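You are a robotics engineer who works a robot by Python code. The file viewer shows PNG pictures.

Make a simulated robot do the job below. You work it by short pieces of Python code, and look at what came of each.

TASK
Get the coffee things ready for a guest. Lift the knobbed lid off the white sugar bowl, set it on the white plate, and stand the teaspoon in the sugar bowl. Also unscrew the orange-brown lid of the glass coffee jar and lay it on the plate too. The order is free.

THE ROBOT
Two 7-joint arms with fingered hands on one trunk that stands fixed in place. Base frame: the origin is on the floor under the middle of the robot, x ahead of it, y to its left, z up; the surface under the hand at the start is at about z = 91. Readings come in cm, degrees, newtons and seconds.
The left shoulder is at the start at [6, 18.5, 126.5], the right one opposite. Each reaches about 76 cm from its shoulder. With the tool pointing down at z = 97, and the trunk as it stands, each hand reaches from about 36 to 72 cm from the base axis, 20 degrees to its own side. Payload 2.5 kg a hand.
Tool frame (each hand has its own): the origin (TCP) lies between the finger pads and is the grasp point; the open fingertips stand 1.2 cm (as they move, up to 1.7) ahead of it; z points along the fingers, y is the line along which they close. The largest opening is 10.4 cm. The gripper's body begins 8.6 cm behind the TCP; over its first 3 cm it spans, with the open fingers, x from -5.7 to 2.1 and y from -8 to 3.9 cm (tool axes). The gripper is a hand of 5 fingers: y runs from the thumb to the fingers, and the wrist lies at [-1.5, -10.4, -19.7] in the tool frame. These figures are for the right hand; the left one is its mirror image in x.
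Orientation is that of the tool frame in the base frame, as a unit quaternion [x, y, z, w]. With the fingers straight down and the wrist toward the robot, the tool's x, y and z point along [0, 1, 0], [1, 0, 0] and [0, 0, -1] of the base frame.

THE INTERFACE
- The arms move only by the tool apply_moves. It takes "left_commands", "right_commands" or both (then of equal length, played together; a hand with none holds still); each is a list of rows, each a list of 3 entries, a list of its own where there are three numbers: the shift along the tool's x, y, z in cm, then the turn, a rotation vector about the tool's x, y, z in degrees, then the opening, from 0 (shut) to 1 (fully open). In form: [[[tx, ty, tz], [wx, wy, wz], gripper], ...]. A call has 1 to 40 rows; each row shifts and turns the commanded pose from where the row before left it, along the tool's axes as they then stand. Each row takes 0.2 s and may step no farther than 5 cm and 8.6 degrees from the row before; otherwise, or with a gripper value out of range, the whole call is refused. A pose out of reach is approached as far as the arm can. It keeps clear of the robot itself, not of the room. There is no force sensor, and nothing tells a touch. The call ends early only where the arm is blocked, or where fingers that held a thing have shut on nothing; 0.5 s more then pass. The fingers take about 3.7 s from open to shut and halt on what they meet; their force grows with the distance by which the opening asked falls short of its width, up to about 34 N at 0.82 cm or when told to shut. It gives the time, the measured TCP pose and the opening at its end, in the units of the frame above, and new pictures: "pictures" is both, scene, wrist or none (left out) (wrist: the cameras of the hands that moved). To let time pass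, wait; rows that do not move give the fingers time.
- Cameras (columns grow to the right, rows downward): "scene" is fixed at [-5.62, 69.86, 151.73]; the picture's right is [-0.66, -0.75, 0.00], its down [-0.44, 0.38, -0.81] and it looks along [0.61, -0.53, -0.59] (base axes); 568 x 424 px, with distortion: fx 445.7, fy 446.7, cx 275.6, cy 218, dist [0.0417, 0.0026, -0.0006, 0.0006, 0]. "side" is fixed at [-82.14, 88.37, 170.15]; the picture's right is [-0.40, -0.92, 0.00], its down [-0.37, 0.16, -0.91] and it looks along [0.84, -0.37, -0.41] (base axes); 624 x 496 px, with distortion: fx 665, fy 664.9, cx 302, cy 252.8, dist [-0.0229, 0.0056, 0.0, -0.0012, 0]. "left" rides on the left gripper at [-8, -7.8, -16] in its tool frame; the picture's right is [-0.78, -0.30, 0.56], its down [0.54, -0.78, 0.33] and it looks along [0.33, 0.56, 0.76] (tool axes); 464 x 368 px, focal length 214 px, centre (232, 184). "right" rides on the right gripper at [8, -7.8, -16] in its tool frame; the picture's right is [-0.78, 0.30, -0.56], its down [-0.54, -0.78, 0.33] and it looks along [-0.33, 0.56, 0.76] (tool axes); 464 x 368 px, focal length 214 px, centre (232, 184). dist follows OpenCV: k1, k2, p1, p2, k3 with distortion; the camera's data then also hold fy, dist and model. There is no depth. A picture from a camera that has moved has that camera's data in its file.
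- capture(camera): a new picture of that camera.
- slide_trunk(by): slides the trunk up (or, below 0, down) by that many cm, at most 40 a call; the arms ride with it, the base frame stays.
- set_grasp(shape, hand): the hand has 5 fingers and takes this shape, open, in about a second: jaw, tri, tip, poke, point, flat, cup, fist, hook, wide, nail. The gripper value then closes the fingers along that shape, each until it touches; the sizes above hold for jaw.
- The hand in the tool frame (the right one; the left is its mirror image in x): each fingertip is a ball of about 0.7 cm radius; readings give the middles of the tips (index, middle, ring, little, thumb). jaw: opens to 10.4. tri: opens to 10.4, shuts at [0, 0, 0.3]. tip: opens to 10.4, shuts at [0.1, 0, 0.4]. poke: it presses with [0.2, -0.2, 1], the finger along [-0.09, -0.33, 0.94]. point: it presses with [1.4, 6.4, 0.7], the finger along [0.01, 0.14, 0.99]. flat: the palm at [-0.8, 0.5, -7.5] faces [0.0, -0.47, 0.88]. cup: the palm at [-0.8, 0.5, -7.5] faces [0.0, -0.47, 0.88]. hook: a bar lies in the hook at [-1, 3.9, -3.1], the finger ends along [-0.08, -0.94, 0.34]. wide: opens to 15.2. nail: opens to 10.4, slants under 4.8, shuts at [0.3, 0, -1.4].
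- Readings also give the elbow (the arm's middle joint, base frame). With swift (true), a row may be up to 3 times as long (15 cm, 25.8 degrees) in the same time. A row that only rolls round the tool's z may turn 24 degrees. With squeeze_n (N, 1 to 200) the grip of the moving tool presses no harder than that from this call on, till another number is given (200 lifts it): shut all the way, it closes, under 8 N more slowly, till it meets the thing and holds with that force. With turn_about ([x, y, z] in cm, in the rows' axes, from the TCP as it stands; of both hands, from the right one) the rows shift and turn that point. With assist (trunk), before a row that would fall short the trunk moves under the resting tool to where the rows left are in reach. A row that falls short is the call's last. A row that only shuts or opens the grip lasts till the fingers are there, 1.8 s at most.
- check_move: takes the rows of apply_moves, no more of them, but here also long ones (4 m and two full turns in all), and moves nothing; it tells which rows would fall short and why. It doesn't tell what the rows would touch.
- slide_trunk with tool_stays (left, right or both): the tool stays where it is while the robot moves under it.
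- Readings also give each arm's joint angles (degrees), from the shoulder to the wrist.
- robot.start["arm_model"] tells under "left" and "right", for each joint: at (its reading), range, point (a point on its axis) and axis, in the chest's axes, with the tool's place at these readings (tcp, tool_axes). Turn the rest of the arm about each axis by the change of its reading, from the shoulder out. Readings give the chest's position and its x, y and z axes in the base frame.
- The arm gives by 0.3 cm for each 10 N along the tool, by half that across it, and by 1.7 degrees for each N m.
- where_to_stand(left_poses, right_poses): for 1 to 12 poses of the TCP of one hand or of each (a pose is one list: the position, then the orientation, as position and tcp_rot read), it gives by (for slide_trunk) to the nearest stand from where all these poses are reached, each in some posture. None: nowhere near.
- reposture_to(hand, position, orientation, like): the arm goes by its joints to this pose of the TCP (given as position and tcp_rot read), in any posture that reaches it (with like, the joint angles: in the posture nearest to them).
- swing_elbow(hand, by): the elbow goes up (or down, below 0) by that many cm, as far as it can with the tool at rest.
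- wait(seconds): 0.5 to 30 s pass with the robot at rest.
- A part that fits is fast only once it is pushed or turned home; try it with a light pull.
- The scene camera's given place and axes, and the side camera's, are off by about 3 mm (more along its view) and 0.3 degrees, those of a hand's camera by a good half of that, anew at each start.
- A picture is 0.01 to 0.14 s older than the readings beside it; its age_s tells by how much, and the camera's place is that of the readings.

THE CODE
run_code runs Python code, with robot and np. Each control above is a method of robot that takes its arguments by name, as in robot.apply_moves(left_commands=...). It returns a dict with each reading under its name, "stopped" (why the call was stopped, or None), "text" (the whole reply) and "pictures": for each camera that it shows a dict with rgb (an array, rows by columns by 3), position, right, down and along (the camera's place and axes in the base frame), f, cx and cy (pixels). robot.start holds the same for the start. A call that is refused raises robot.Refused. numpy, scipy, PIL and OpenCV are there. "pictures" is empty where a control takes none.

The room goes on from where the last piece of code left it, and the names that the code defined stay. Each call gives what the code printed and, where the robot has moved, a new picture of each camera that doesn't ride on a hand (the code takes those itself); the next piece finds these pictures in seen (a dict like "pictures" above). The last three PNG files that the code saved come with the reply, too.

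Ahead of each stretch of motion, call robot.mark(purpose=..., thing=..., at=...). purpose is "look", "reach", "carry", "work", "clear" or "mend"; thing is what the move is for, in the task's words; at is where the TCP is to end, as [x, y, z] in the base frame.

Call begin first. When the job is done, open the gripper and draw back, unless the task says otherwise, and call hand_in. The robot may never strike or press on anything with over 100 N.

Request:
begin()

```text
The code runs in /workdir/runs/start0.
clock: 0.0
left_position: [35.63, 39.35, 129.17]
left_tcp_rot: [0.707, 0.707, 0.0, 0.0]
left_grip_width: 10.37
left_shape: jaw
left_fingertips: [[-0.62, 5.76, 0.29], [1.12, 5.9, 0.43], [2.8, 5.95, -0.06], [4.29, 5.62, -1.91], [0.0, -5.85, 0.17]]
left_joint angles: [11.0, 96.4, 34.2, 100.3, 97.2, -96.9, 13.9]
left_elbow: [6.47, 44.89, 130.7]
right_position: [43.94, 4.65, 119.92]
right_tcp_rot: [0.708, 0.707, -0.001, 0.0]
right_grip_width: 10.36
right_shape: jaw
right_fingertips: [[0.65, 5.77, 0.29], [-1.04, 5.95, 0.4], [-2.82, 5.9, 0.04], [-4.3, 5.74, -1.84], [0.01, -5.83, 0.17]]
right_joint angles: [111.3, 12.7, -85.3, 98.8, -104.9, 93.5, -94.9]
right_elbow: [30.85, -22.38, 136.46]
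trunk travel left (down, up): [-66.0, 28.0]
chest position: [-0.04, -0.02, 126.58]
chest axes: [[1.0, 0.0, 0.0], [0.0, 1.0, 0.0], [0.0, 0.0, 1.0]]
at 0 s; pictures: scene, side
```

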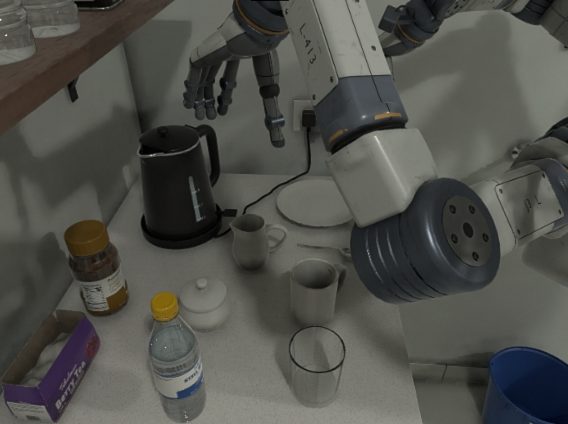

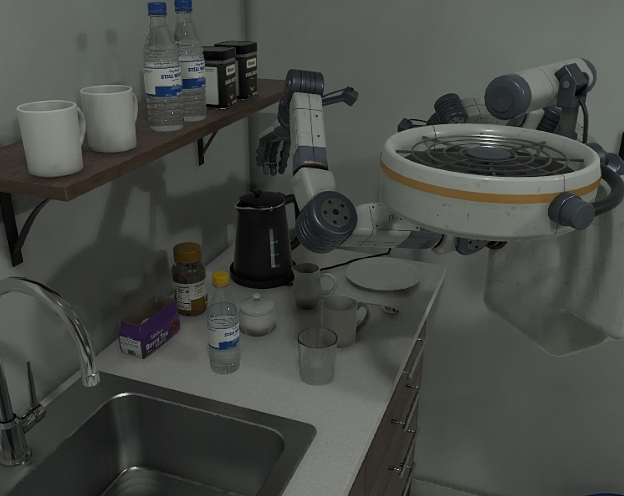

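```python
from PIL import Image
import cv2, json
print(robot.start.keys())
P={}
for c in ['scene','side','left','right']:
    r=robot.capture(camera=c)
    P[c]=r['pictures'][c]
    print(c,{k:v for k,v in P[c].items() if k!='rgb'})
def save(p,name,s=3,box=None,gain=1.0):
    im=p['rgb'] if isinstance(p,dict) else p
    if box: im=im[box[1]:box[3],box[0]:box[2]]
    im=np.clip(im.astype(float)*gain,0,255).astype(np.uint8)
    Image.fromarray(cv2.resize(im,None,fx=s,fy=s,interpolation=cv2.INTER_CUBIC)).save(name)
save(P['scene'],'a.png',2.5,gain=1.5)
save(P['left'],'b.png',2.5,gain=1.5)
save(P['right'],'c.png',2.5,gain=1.5)
print(json.dumps(robot.start['arm_model']))
```

```text
dict_keys(['stopped', 'text', 'clock', 'left_position', 'left_tcp_rot', 'left_grip_width', 'left_shape', 'left_fingertips', 'left_joint angles', 'left_elbow', 'right_position', 'right_tcp_rot', 'right_grip_width', 'right_shape', 'right_fingertips', 'right_joint angles', 'right_elbow', 'trunk travel left (down, up)', 'chest position', 'chest axes', 'pictures', 'arm_model'])
scene {'position': array([ -5.62,  69.86, 151.73]), 'right': array([-0.6576, -0.7534,  0.    ]), 'down': array([-0.441 ,  0.3849, -0.8108]), 'along': array([ 0.6108, -0.5332, -0.5853]), 'f': 445.7, 'cx': 275.6, 'cy': 218.0, 'fy': 446.7, 'dist': array([ 0.0417,  0.0026, -0.0006,  0.0006,  0.    ]), 'model': 'radial', 'age_s': 0.053}
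side {'position': array([-82.14,  88.37, 170.15]), 'right': array([-0.4031, -0.9151,  0.    ]), 'down': array([-0.3739,  0.1647, -0.9127]), 'along': array([ 0.8353, -0.3679, -0.4086]), 'f': 665.0, 'cx': 302.0, 'cy': 252.8, 'fy': 664.9, 'dist': array([-0.0229,  0.0056,  0.    , -0.0012,  0.    ]), 'model': 'radial', 'age_s': 0.081}
left {'position': array([ 27.82,  31.34, 145.07]), 'right': array([-0.2956, -0.7763, -0.5568]), 'down': array([-0.7764,  0.5348, -0.3334]), 'along': array([ 0.5565,  0.3337, -0.7608]), 'f': 213.6, 'cx': 232.0, 'cy': 184.0, 'age_s': 0.013}
right {'position': array([ 36.19,  12.86, 136.13]), 'right': array([ 0.2951, -0.7775,  0.5552]), 'down': array([-0.7775, -0.5333, -0.3335]), 'along': array([ 0.5554, -0.3332, -0.762 ]), 'f': 213.6, 'cx': 232.0, 'cy': 184.0, 'age_s': 0.046}
{"left": {"at": [10.99, 96.4, 34.25, 100.27, 97.16, -96.89, 13.91], "range": [[-66.0, 170.0], [-23.0, 147.0], [-147.0, 147.0], [2.0, 144.0], [-164.0, 164.0], [-115.0, 115.0], [-172.0, 172.0]], "point": [[6.0, 12.62, 0.0], [6.0, 18.5, 0.0], [5.83, 26.55, 0.89], [6.84, 45.21, 4.37], [12.85, 45.15, 10.46], [25.18, 40.93, 22.41], [28.49, 40.93, 18.01]], "axis": [[0.0, -1.0, 0.0], [0.9817, 0.0, 0.1906], [0.0212, -0.9938, -0.1094], [0.709, 0.0922, -0.6991], [-0.6973, 0.2389, -0.6758], [-0.1923, -0.9706, -0.1447], [-0.6019, 0.0002, 0.7986]], "slides": [false, false, false, false, false, false, false], "tcp": [35.62, 39.43, 2.68], "tool_axes": [[0.0003, 1.0, 0.0], [1.0, -0.0003, 0.0], [0.0, 0.0, -1.0]]}, "right": {"at": [111.31, 12.74, -85.28, 98.84, -104.94, 93.47, -94.93], "range": [[-66.0, 170.0], [-23.0, 147.0], [-147.0, 147.0], [2.0, 144.0], [-164.0, 164.0], [-115.0, 115.0], [-172.0, 172.0]], "point": [[6.0, -12.62, 0.0], [6.0, -18.5, 0.0], [13.36, -20.29, 2.87], [30.88, -22.51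, 9.89], [33.01, -14.37, 11.47], [33.59, 3.21, 13.24], [36.9, 3.21, 8.85]], "axis": [[0.0, -1.0, 0.0], [0.3635, 0.0, -0.9316], [0.9087, -0.2205, 0.3546], [-0.3792, -0.0803, 0.9218], [0.0332, 0.9944, 0.1002], [-0.7957, 0.087, -0.5994], [0.6017, -0.0003, -0.7988]], "slides": [false, false, false, false, false, false, false], "tcp": [44.04, 4.7, -6.49], "tool_axes": [[0.0011, 1.0, 0.0004], [1.0, -0.0011, -0.0002], [-0.0002, 0.0004, -1.0]]}}
at 0 s; pictures: a.png, b.png, c.png
```

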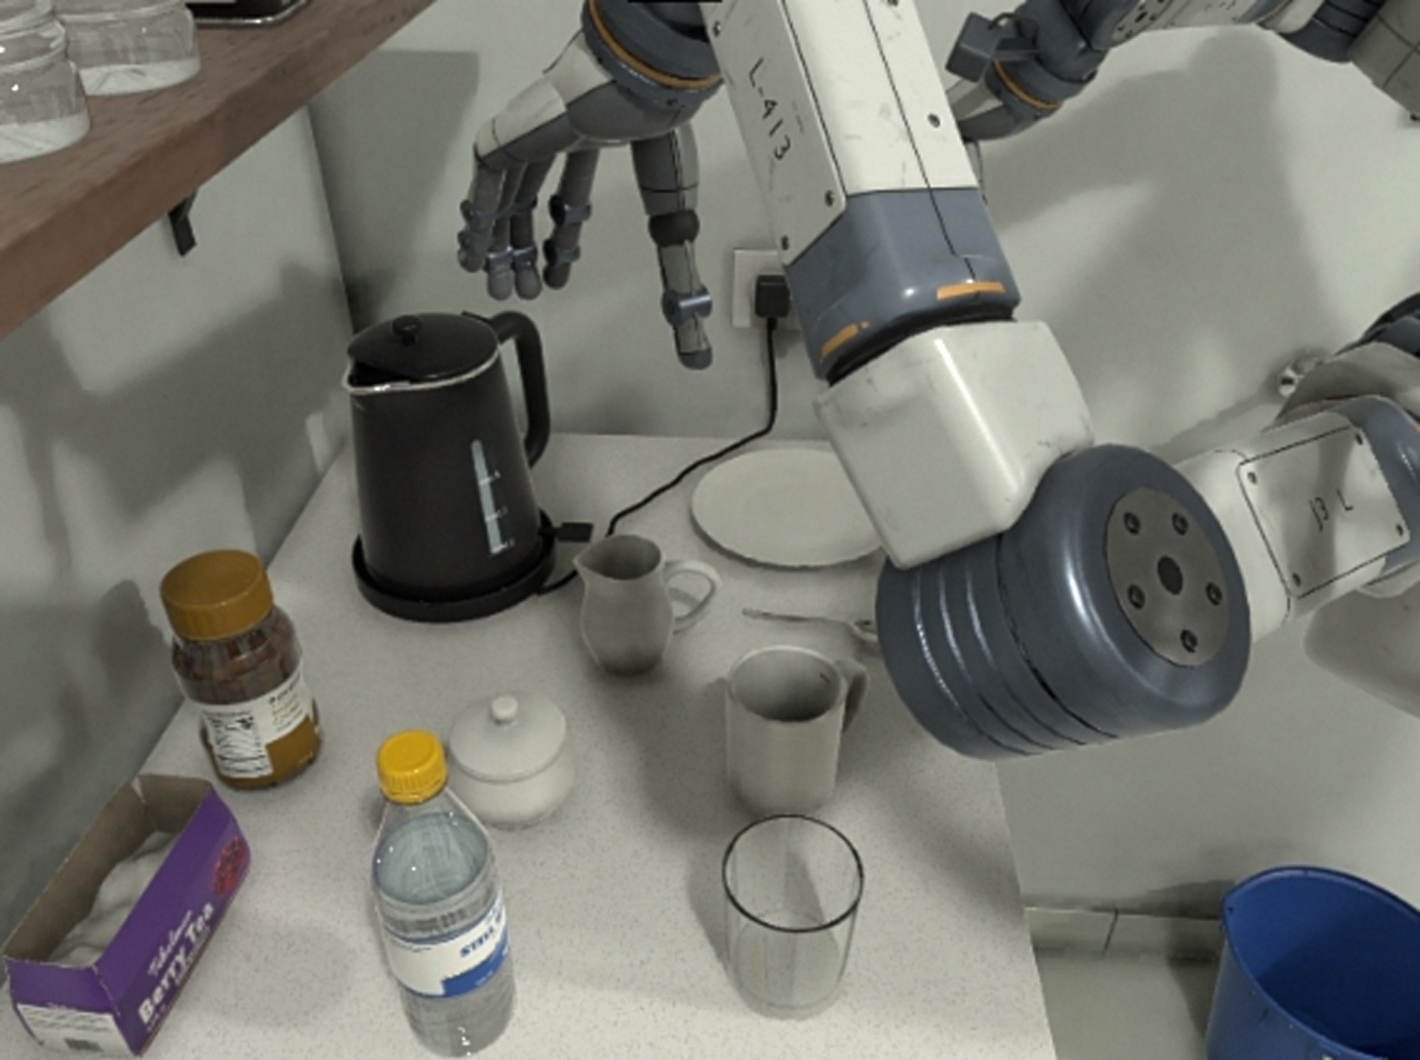

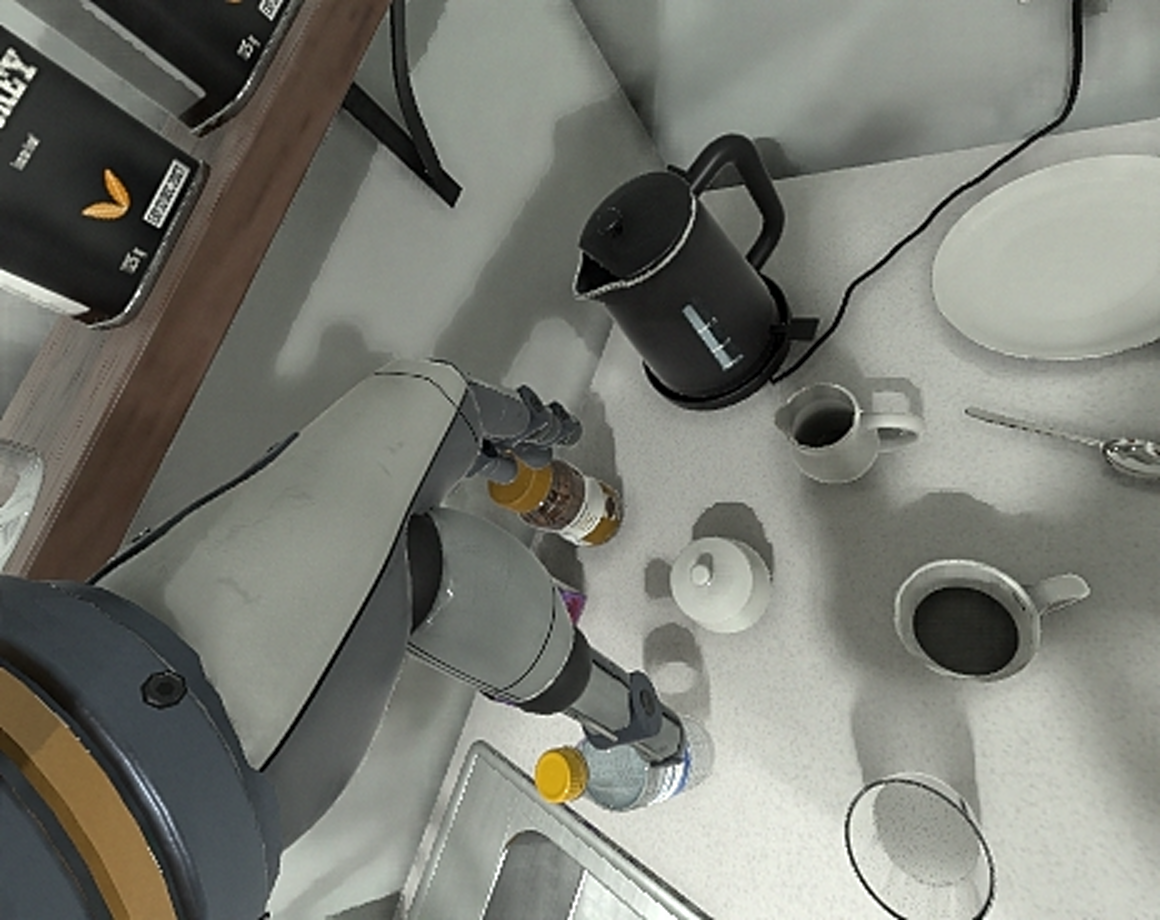

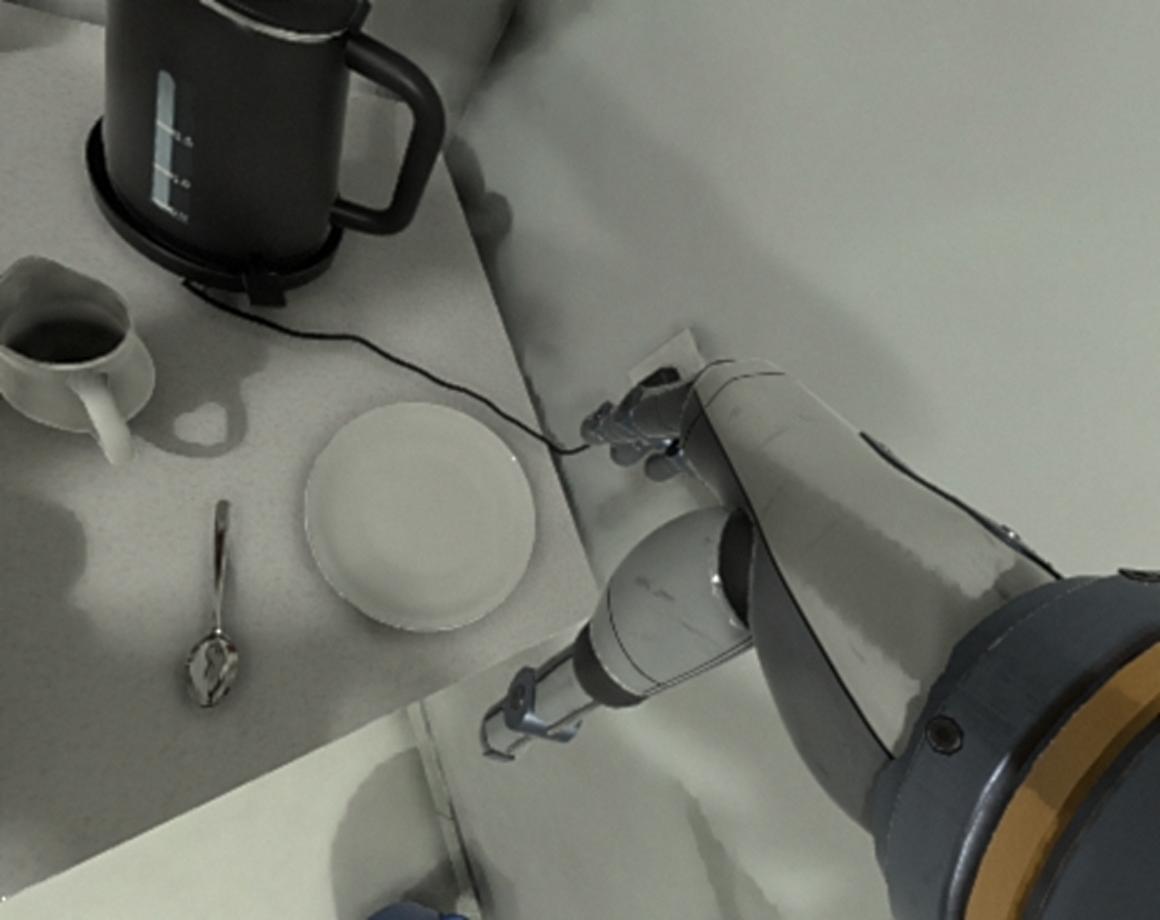

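```python
def ray(p,u,v):
    fx=p['f'];fy=p.get('fy',fx)
    K=np.array([[fx,0,p['cx']],[0,fy,p['cy']],[0,0,1.]])
    d=np.array(p.get('dist',np.zeros(5)),float)
    x,y=cv2.undistortPoints(np.array([[[u,v]]],float),K,d)[0,0]
    r=np.array(p['right'])*x+np.array(p['down'])*y+np.array(p['along'])
    return np.array(p['position'],float), r/np.linalg.norm(r)
def onz(p,u,v,z):
    o,r=ray(p,u,v); return o+r*(z-o[2])/r[2]
def proj(p,X):
    X=np.atleast_2d(np.array(X,float))-np.array(p['position'])
    c=np.stack([X@np.array(p['right']),X@np.array(p['down']),X@np.array(p['along'])],1)
    fx=p['f'];fy=p.get('fy',fx)
    K=np.array([[fx,0,p['cx']],[0,fy,p['cy']],[0,0,1.]])
    d=np.array(p.get('dist',np.zeros(5)),float)
    return cv2.projectPoints(c,np.zeros(3),np.zeros(3),K,d)[0][:,0]
def tri(obs):
    A=np.zeros((3,3));b=np.zeros(3)
    for p,u,v in obs:
        o,r=ray(p,u,v);M=np.eye(3)-np.outer(r,r);A+=M;b+=M@o
    X=np.linalg.solve(A,b)
    return X.round(2),[ (proj(p,X)[0]-[u,v]).round(1) for p,u,v in obs]
def crop(p,box,name,s=8,gain=1.5,pts=None,curves=None,grid=10):
    im=p['rgb'][box[1]:box[3],box[0]:box[2]]
    im=np.clip(im.astype(float)*gain,0,255).astype(np.uint8)
    im=cv2.resize(im,None,fx=s,fy=s,interpolation=cv2.INTER_CUBIC)
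    tp=lambda u,v:(int(round((u-box[0]+.5)*s-.5)),int(round((v-box[1]+.5)*s-.5)))
    for u in range((box[0]//grid+1)*grid,box[2],grid):
        x=tp(u,0)[0];cv2.line(im,(x,0),(x,8),(255,255,0),1);cv2.putText(im,str(u),(x-12,20),0,.4,(255,0,0),1)
        for v in range((box[1]//grid+1)*grid,box[3],grid): cv2.circle(im,tp(u,v),1,(0,160,255),-1)
    for v in range((box[1]//grid+1)*grid,box[3],grid):
        y=tp(0,v)[1];cv2.line(im,(0,y),(8,y),(255,255,0),1);cv2.putText(im,str(v),(10,y+4),0,.4,(255,0,0),1)
    if pts is not None:
        for u,v in proj(p,pts): cv2.drawMarker(im,tp(u,v),(255,0,255),0,8,1)
    for c in curves or []:
        for u,v in proj(p,c): cv2.circle(im,tp(u,v),1,(0,255,0),-1)
    if name: Image.fromarray(im).save(name)
    return im
crop(P['scene'],(50,200,300,350),'a.png',5)
crop(P['side'],(110,200,450,400),'b.png',4)
crop(P['left'],(180,130,464,340),'c.png',5,gain=1.2)
```

```text
at 0 s; pictures: a.png, b.png, c.png
```

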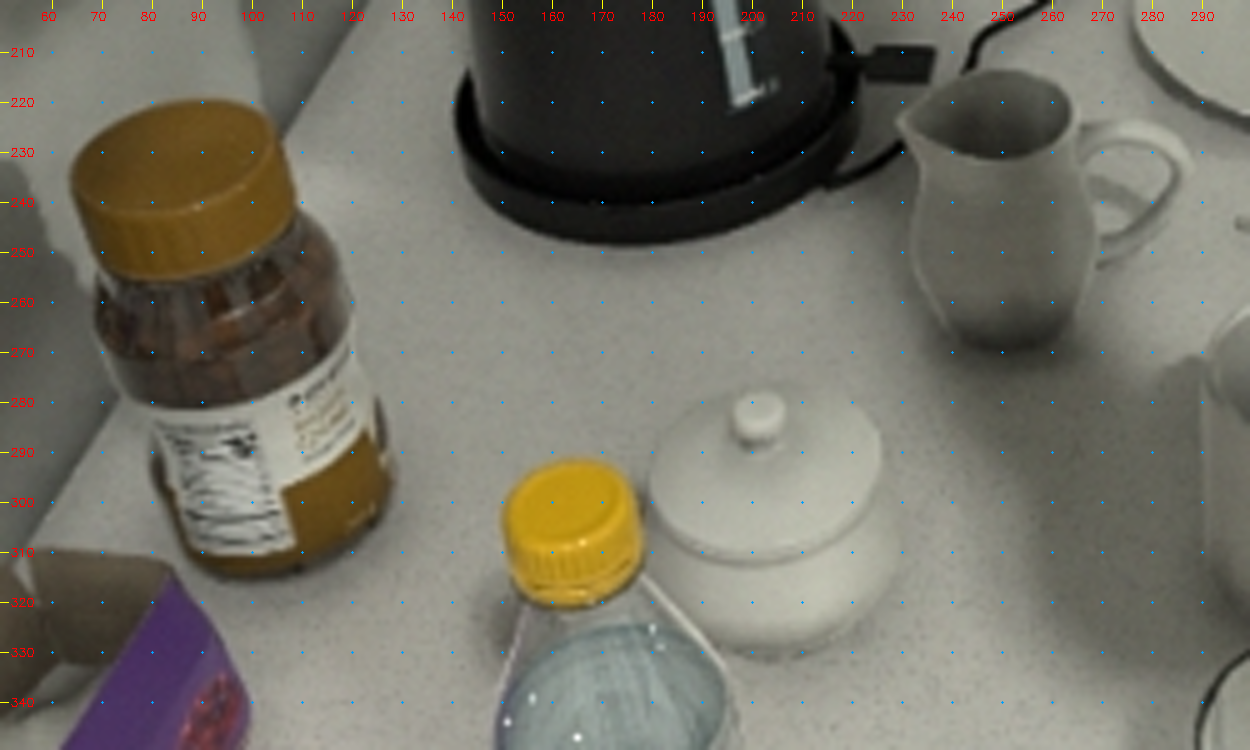

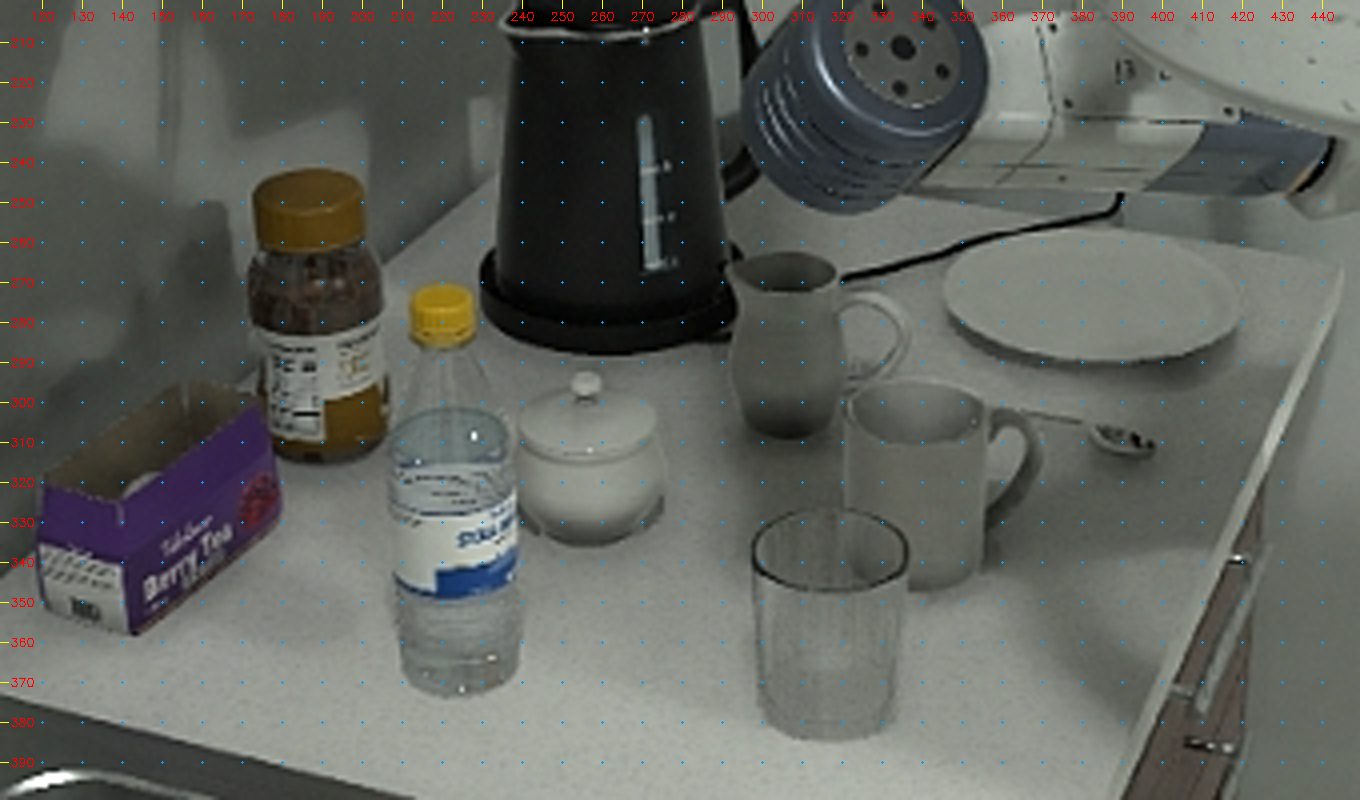

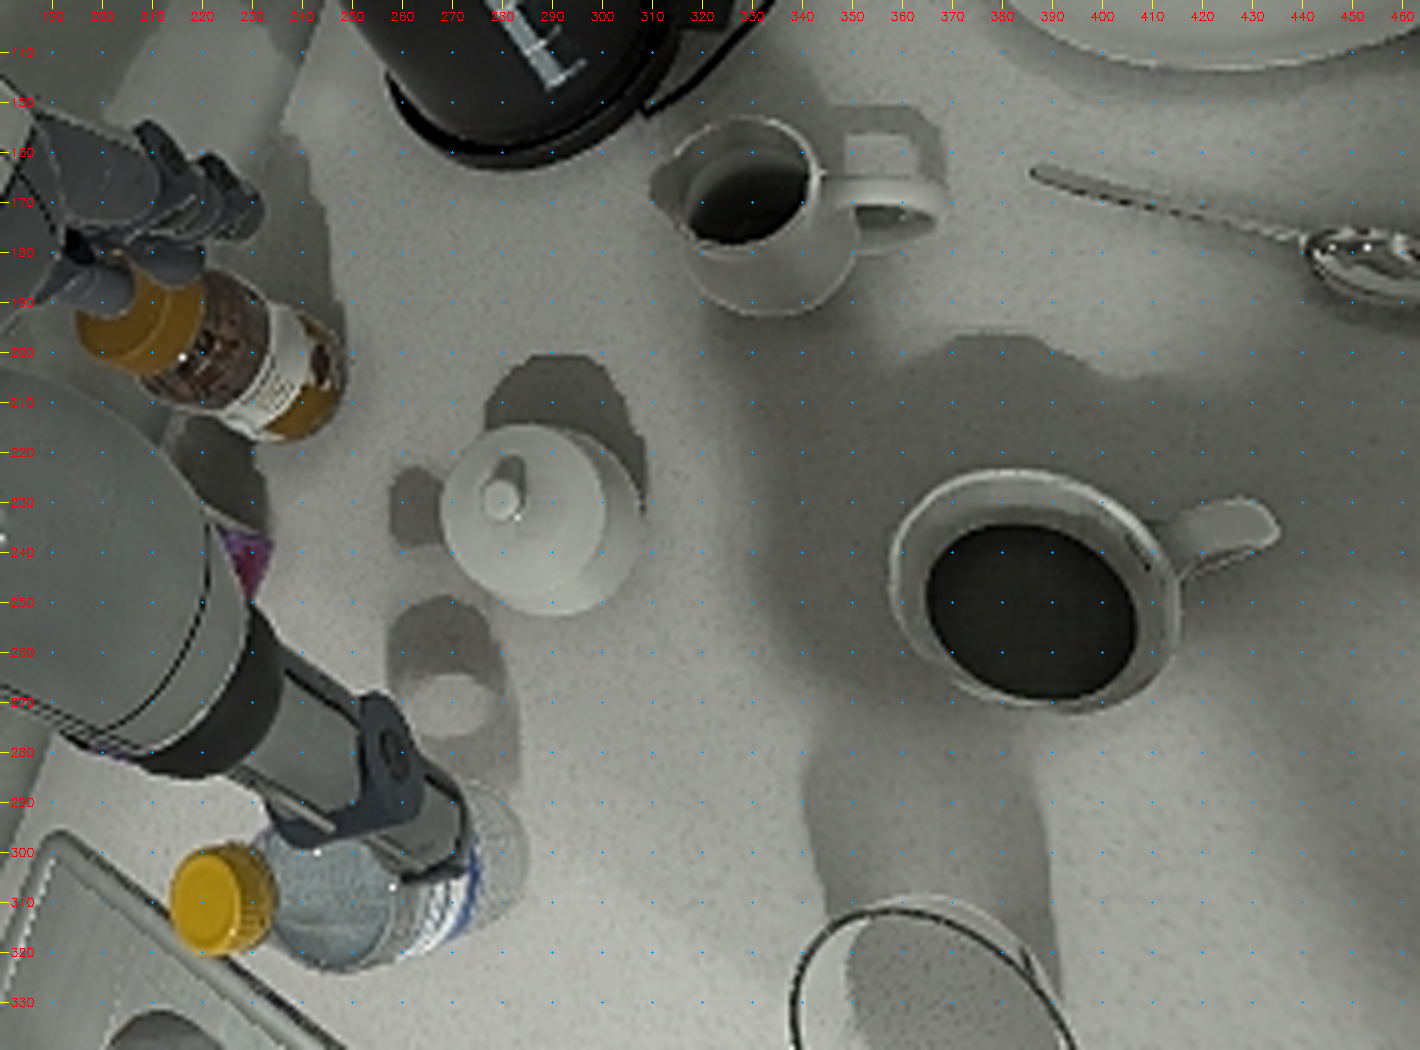

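```python
S,D,L,R=P['scene'],P['side'],P['left'],P['right']
print('knob',tri([(S,201.5,282.5),(D,256.2,295.3),(L,279.7,229.2)]))
print('bottle cap top',tri([(S,163.5,299.5),(D,220,273.8),(L,220.7,310.5)]))
print('jar lid top',tri([(S,84.7,231),(D,186.7,247.7),(L,204.5,194.5)]))
print('glass rim',tri([(S,317,348.5),(D,317,336.7),(L,367.5,340)]))
print('mug rim',tri([(S,313.7,273),(D,338.5,302),(L,386.5,247.5)]))
print('jug rim',tri([(S,249,222),(D,306,267.5),(L,329,166),(R,24,126)]))
print('spoon handle end',tri([(S,297,244.3),(L,386,164),(R,89,199.5)]))
print('spoon bowl ctr',tri([(D,390,308.5),(L,455,183),(R,84.5,267)]))
print('spoon bowl tip',tri([(D,398.5,310.5),(R,82.5,283)]))
print('plate',tri([(D,382.5,273),(R,167.5,206)]))
print('kettle knob',tri([(S,162,130),(D,258,192.5),(L,243,89.5)]))
print('kettle spout',tri([(S,138.5,153),(D,235,205),(L,229.5,118.5)]))
print('tea corner',tri([(S,84.5,314),(D,173.5,299.5)]))
for n,p,u,v in [('tea b1',D,143,358),('tea b2',D,180,329),('tea b2',S,99,343),('tea b3',D,120,352),('front edge',S,400,310),('front edge',S,420,420),('front edge',R,0,359),('front edge',R,230,250),('back edge',S,55,310),('back edge',S,108,225),('back',S,138,178),('right wall',S,250,175),('right wall',R,180,70),('right wall',R,238,232)]:
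    print(n,onz(p,u,v,91).round(1))
crop(D,(0,0,400,280),'a.png',3,grid=20)
crop(R,(0,90,240,310),'b.png',5)
```

```text
knob (array([ 42.94,  44.17, 100.31]), [array([-2.3, -1.2]), array([1.4, 0.7]), array([0.2, 0.7])])
bottle cap top (array([ 31.67,  55.46, 112.84]), [array([-2.8, -1.1]), array([1.8, 1.1]), array([-0.5,  0.6])])
jar lid top (array([ 57.17,  55.66, 108.23]), [array([-1.5,  0.3]), array([1.8, 0.9]), array([-1.2, -0.3])])
glass rim (array([ 21.18,  39.18, 100.33]), [array([-2.3, -1.8]), array([1.8, 1. ]), array([-0.8,  1.2])])
mug rim (array([ 31.71,  29.13, 100.96]), [array([-1.2, -0.7]), array([1.6, 0.3]), array([-1.1,  0.6])])
jug rim (array([ 49.55,  28.86, 101.54]), [array([-1.7, -0.9]), array([1.7, 0.2]), array([-2. ,  0.3]), array([0. , 2.6])])
spoon handle end (array([47.32, 18.29, 91.83]), [array([-2.4, -1. ]), array([0.6, 0.2]), array([-0.1,  2.6])])
spoon bowl ctr (array([37.73, 12.62, 92.71]), [array([-0.6,  0. ]), array([-0.3, -0.3]), array([0.2, 1.2])])
spoon bowl tip (array([35.72, 11.52, 92.94]), [array([-0.8, -0. ]), array([0.6, 0.9])])
plate (array([52.88,  6.05, 94.21]), [array([-0.7, -0.1]), array([0.4, 0.8])])
kettle knob (array([ 68.87,  33.98, 115.16]), [array([-0.6, -0.7]), array([0.2, 0.2]), array([0.3, 0.3])])
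kettle spout (array([ 67.24,  40.34, 113.04]), [array([-1.6, -0.7]), array([1.8, 1.1]), array([-1.,  0.])])
tea corner (array([ 48.37,  61.47, 100.48]), [array([-3.5,  0.9]), array([2.2, 0. ])])
tea b1 [42.7 70.8 91. ]
tea b2 [51.5 60.4 91. ]
tea b2 [50.3 60.1 91. ]
tea b3 [47.1 74.9 91. ]
front edge [21.7 16.2 91. ]
front edge [ 7.4 31.3 91. ]
front edge [25.1 14.9 91. ]
front edge [ 52.4 -12.6  91. ]
back edge [62.6 62.9 91. ]
back edge [80.7 44.9 91. ]
back [95.3 30.1 91. ]
right wall [77.1  6.8 91. ]
right wall [92.6 21.7 91. ]
right wall [ 57.6 -13.2  91. ]
at 0 s; pictures: a.png, b.png
```

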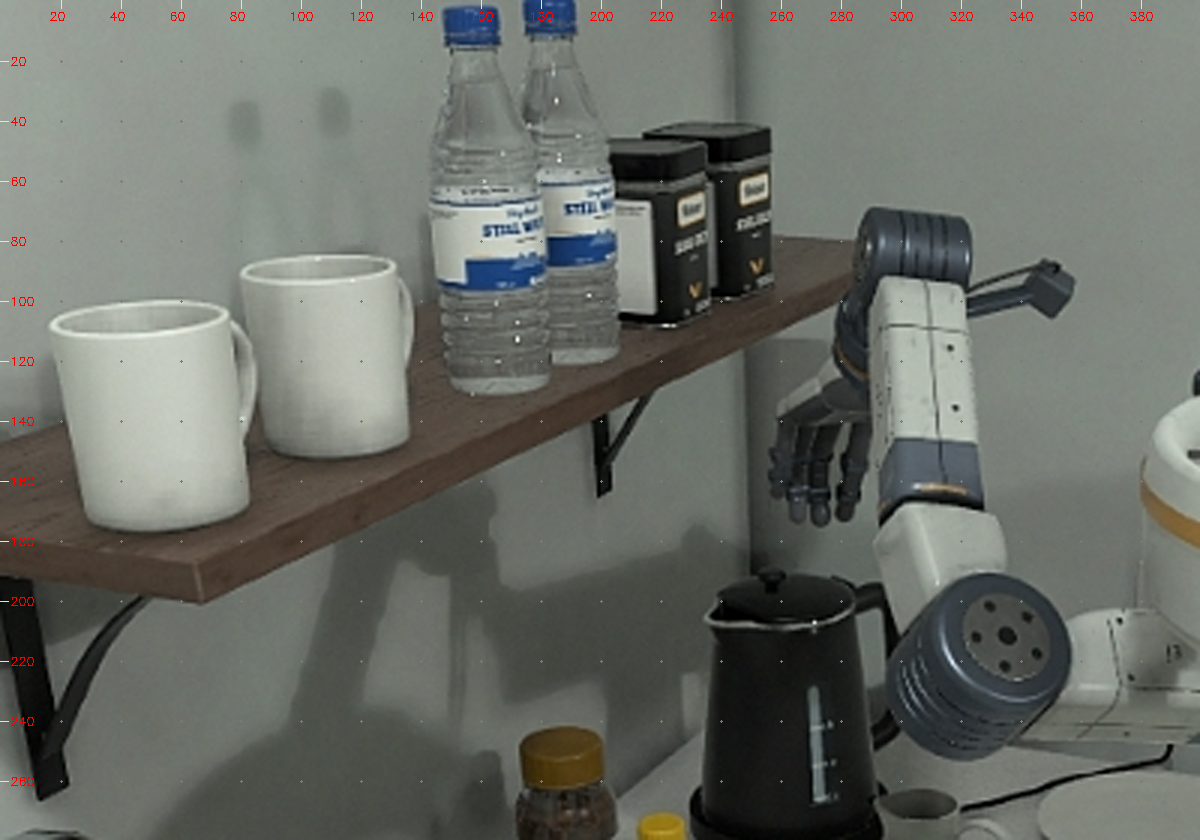

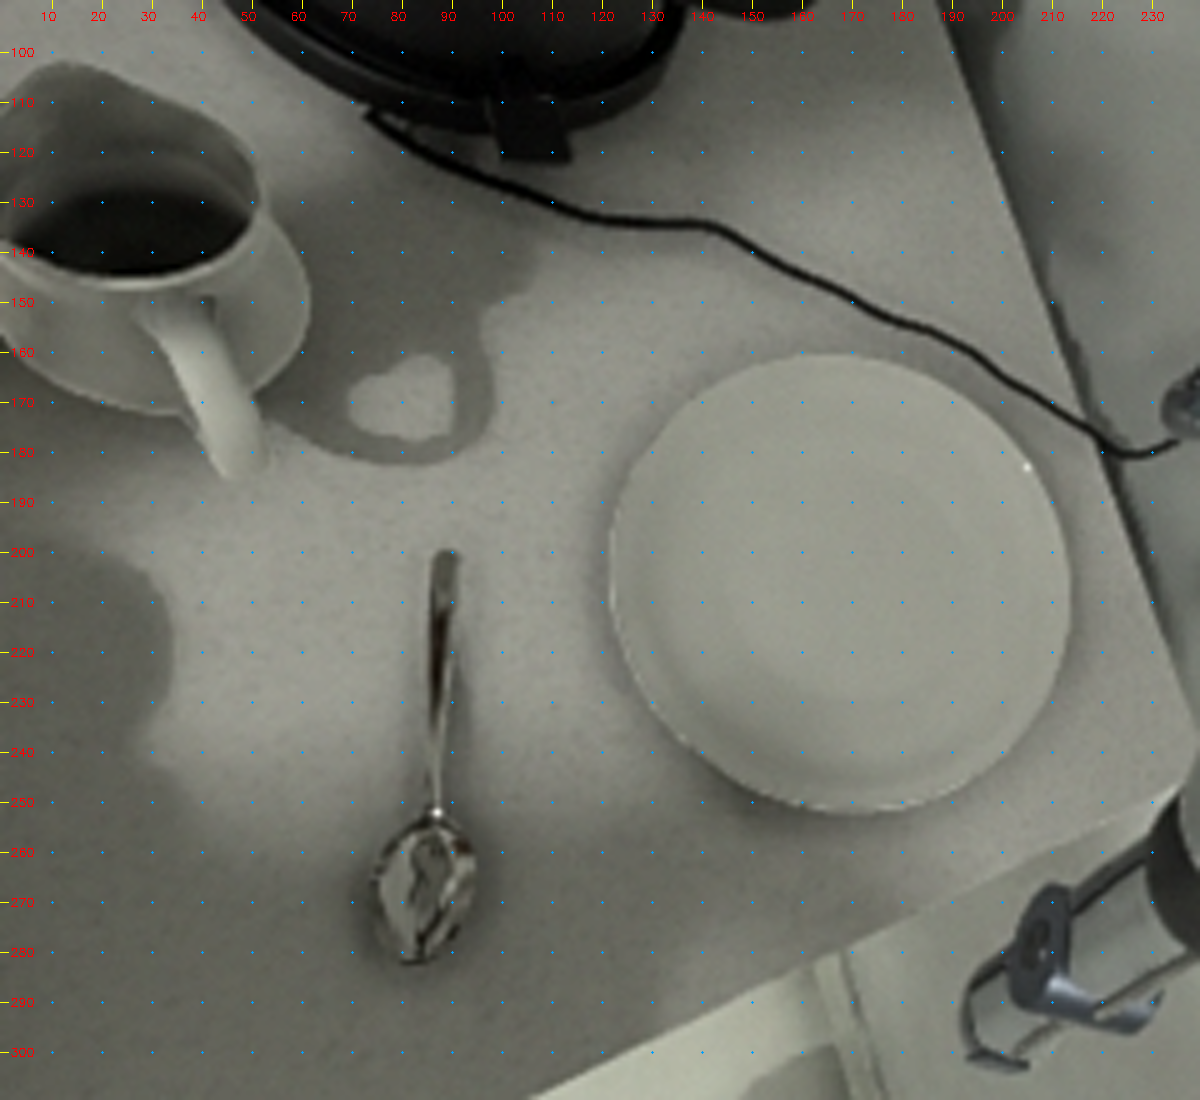

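```python
eu=np.array([1,1,0])/2**.5; ew=np.array([1,-1,0])/2**.5
def tri_line(obs):
    A=[];b=[]
    for p,u,v in obs:
        o,r=ray(p,u,v);o2=np.array([o@eu,o[2]]);r2=np.array([r@eu,r[2]]);r2/=np.linalg.norm(r2)
        n=np.array([-r2[1],r2[0]]);A.append(n);b.append(n@o2)
    A=np.array(A);b=np.array(b);x=np.linalg.lstsq(A,b,rcond=None)[0]
    return x.round(2),(A@x-b).round(2)
print('shelf bottom front',tri_line([(D,66.5,200),(D,280,102),(L,392/2.5,0),(L,90/2.5,580/2.5),(S,437/2.5,0),(S,0,338/2.5)]))
print('shelf top front',tri_line([(D,65,186.5),(D,284,92),(L,325/2.5,0),(L,22/2.5,575/2.5)]))
print('counter front',tri_line([(S,400,310),(S,420,420),(R,0,359),(R,230,250),(D,443,268),(D,388,399)]))
print('counter back',tri_line([(S,55,310),(S,108,225),(L,237,153),(L,244,130),(D,110,343),(D,233,245),(L,188,283)]))
def circ(c,r,z,n=60):
    a=np.linspace(0,2*np.pi,n,endpoint=False);return np.stack([c[0]+r*np.cos(a),c[1]+r*np.sin(a),0*a+z],1)
jar=np.array([57.17,55.66]);sb=np.array([42.94,44.17])
cv=[circ(jar,3.25,108.2),circ(jar,3.25,105.5),circ(jar,4,102),circ(jar,4,92),circ(sb,3.9,97.7),circ(sb,.85,100.3,16),circ(sb,4.7,94.3)]
crop(S,(55,210,240,340),'a.png',7,curves=cv)
crop(D,(160,235,290,345),'b.png',9,curves=cv)
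crop(L,(185,170,320,260),'c.png',9,curves=cv,gain=1.2)
```

```text
shelf bottom front (array([ 64.97, 139.2 ]), array([-0.63, -0.06,  0.28, -0.02,  0.23,  0.22]))
shelf top front (array([ 66.99, 140.5 ]), array([-0.32,  0.31,  0.02, -0.01]))
counter front (array([27.75, 91.72]), array([ 0.68,  0.17, -0.64, -0.49, -0.22,  0.54]))
counter back (array([86.15, 94.79]), array([ 0.09,  0.01,  0.15, -0.34, -0.21,  0.34, -0.04]))
at 0 s; pictures: a.png, b.png, c.png
```

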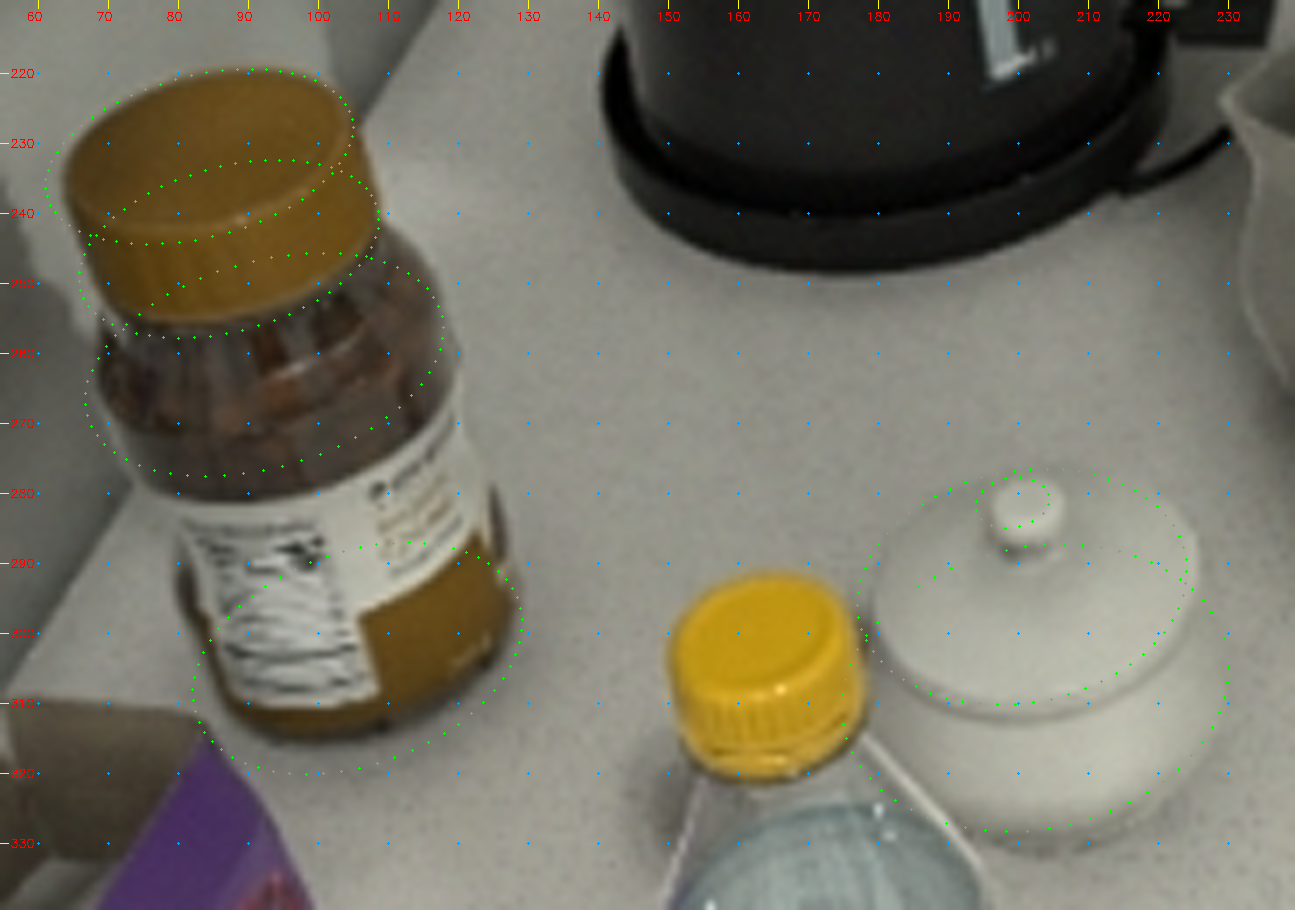

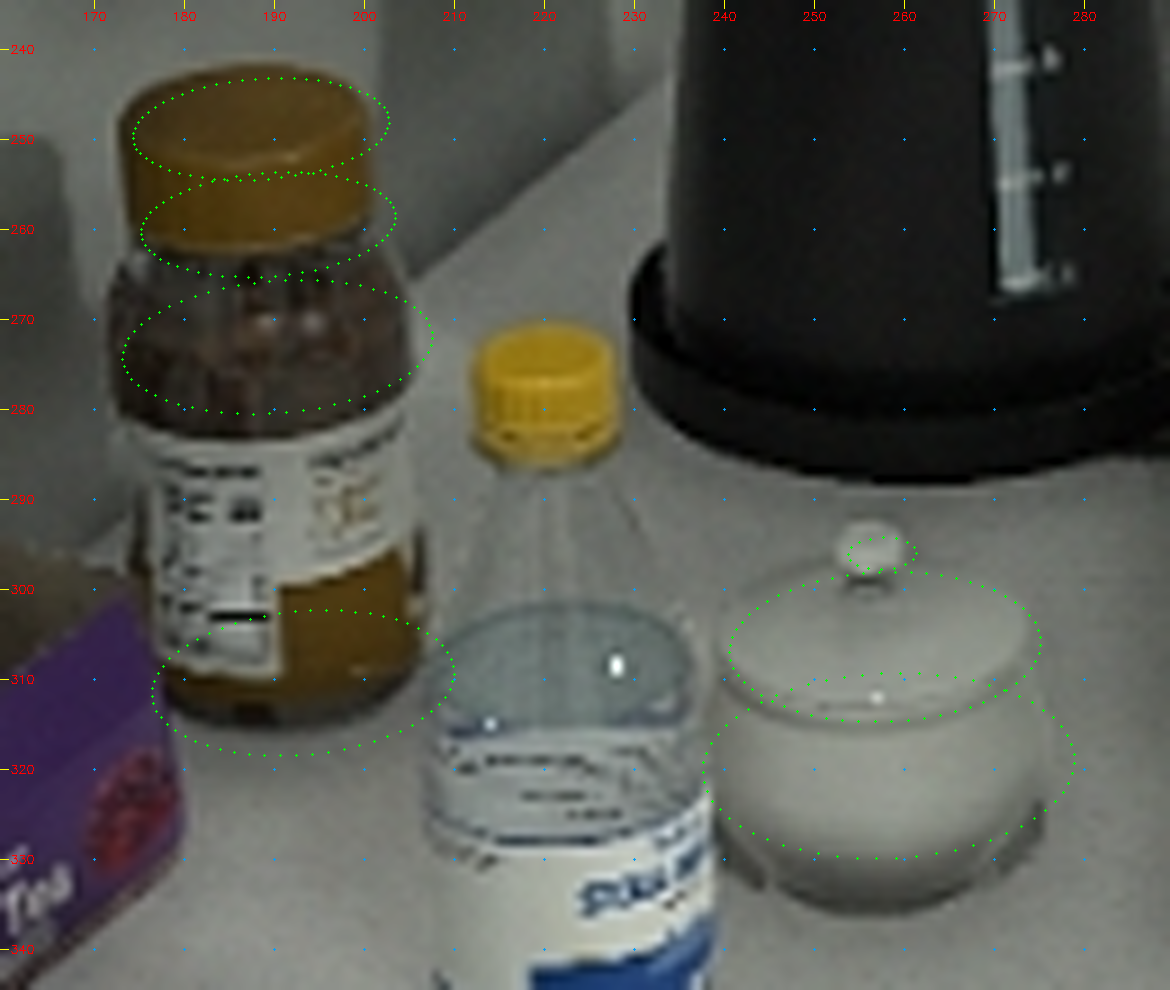

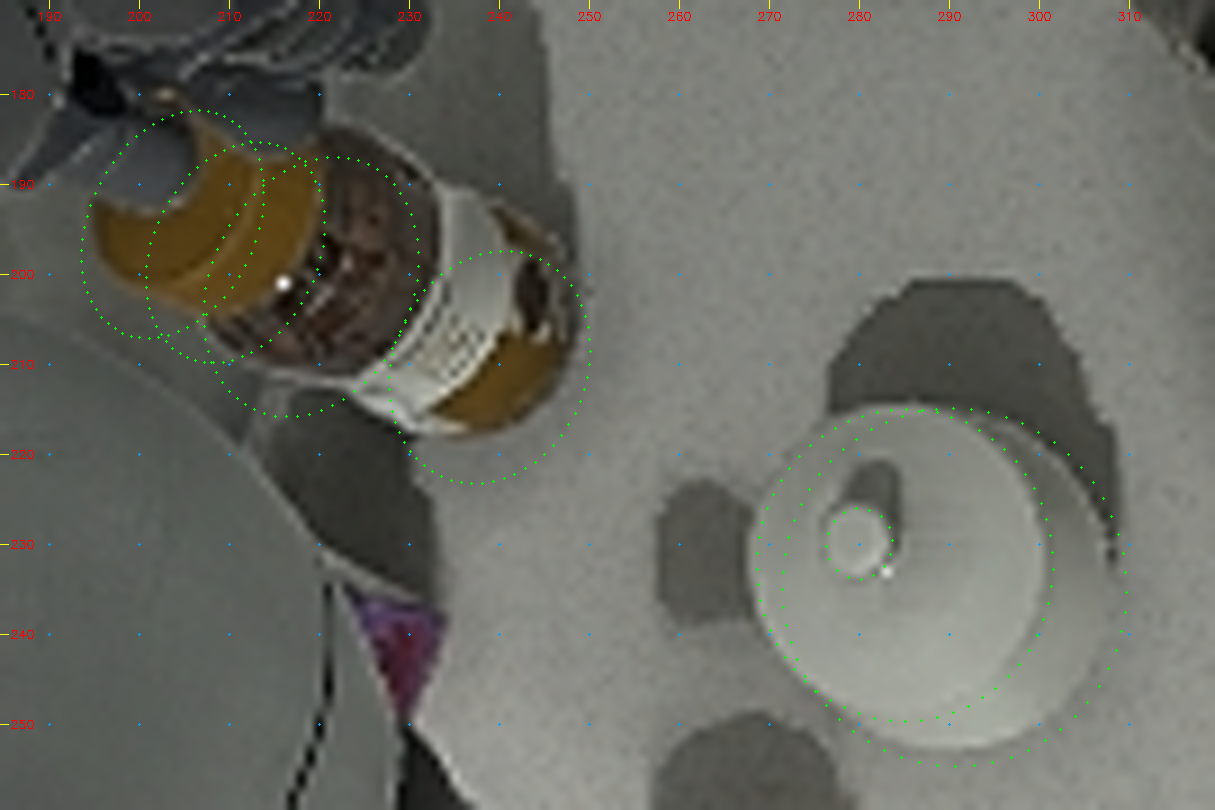

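```python
from scipy.spatial.transform import Rotation as Rot, Slerp
st=robot.start
def tips(st,h):
    return np.array(st[h+'_position'])+Rot.from_quat(st[h+'_tcp_rot']).apply(st[h+'_fingertips'])
tl=tips(st,'left');print(tl, proj(S,tl), proj(D,tl))
crop(S,(130,90,360,265),'a.png',6,pts=tl)
crop(D,(225,150,430,325),'b.png',6,pts=tl)
crop(L,(220,45,464,200),'c.png',6,gain=1.2)
```

```text
[[ 41.39  38.73 128.88]
 [ 41.53  40.47 128.74]
 [ 41.58  42.15 129.23]
 [ 41.25  43.64 131.08]
 [ 29.78  39.35 129.  ]] [[218.77597374 109.64446028]
 [207.19515292 113.79567759]
 [195.55284788 113.43738798]
 [185.03155673 102.95932394]
 [273.05518865 139.99912922]] [[280.98530869 172.557369  ]
 [272.96178968 174.03018328]
 [265.24183393 172.66702578]
 [258.77534119 165.2639223 ]
 [300.66245393 188.76162548]]
at 0 s; pictures: a.png, b.png, c.png
```

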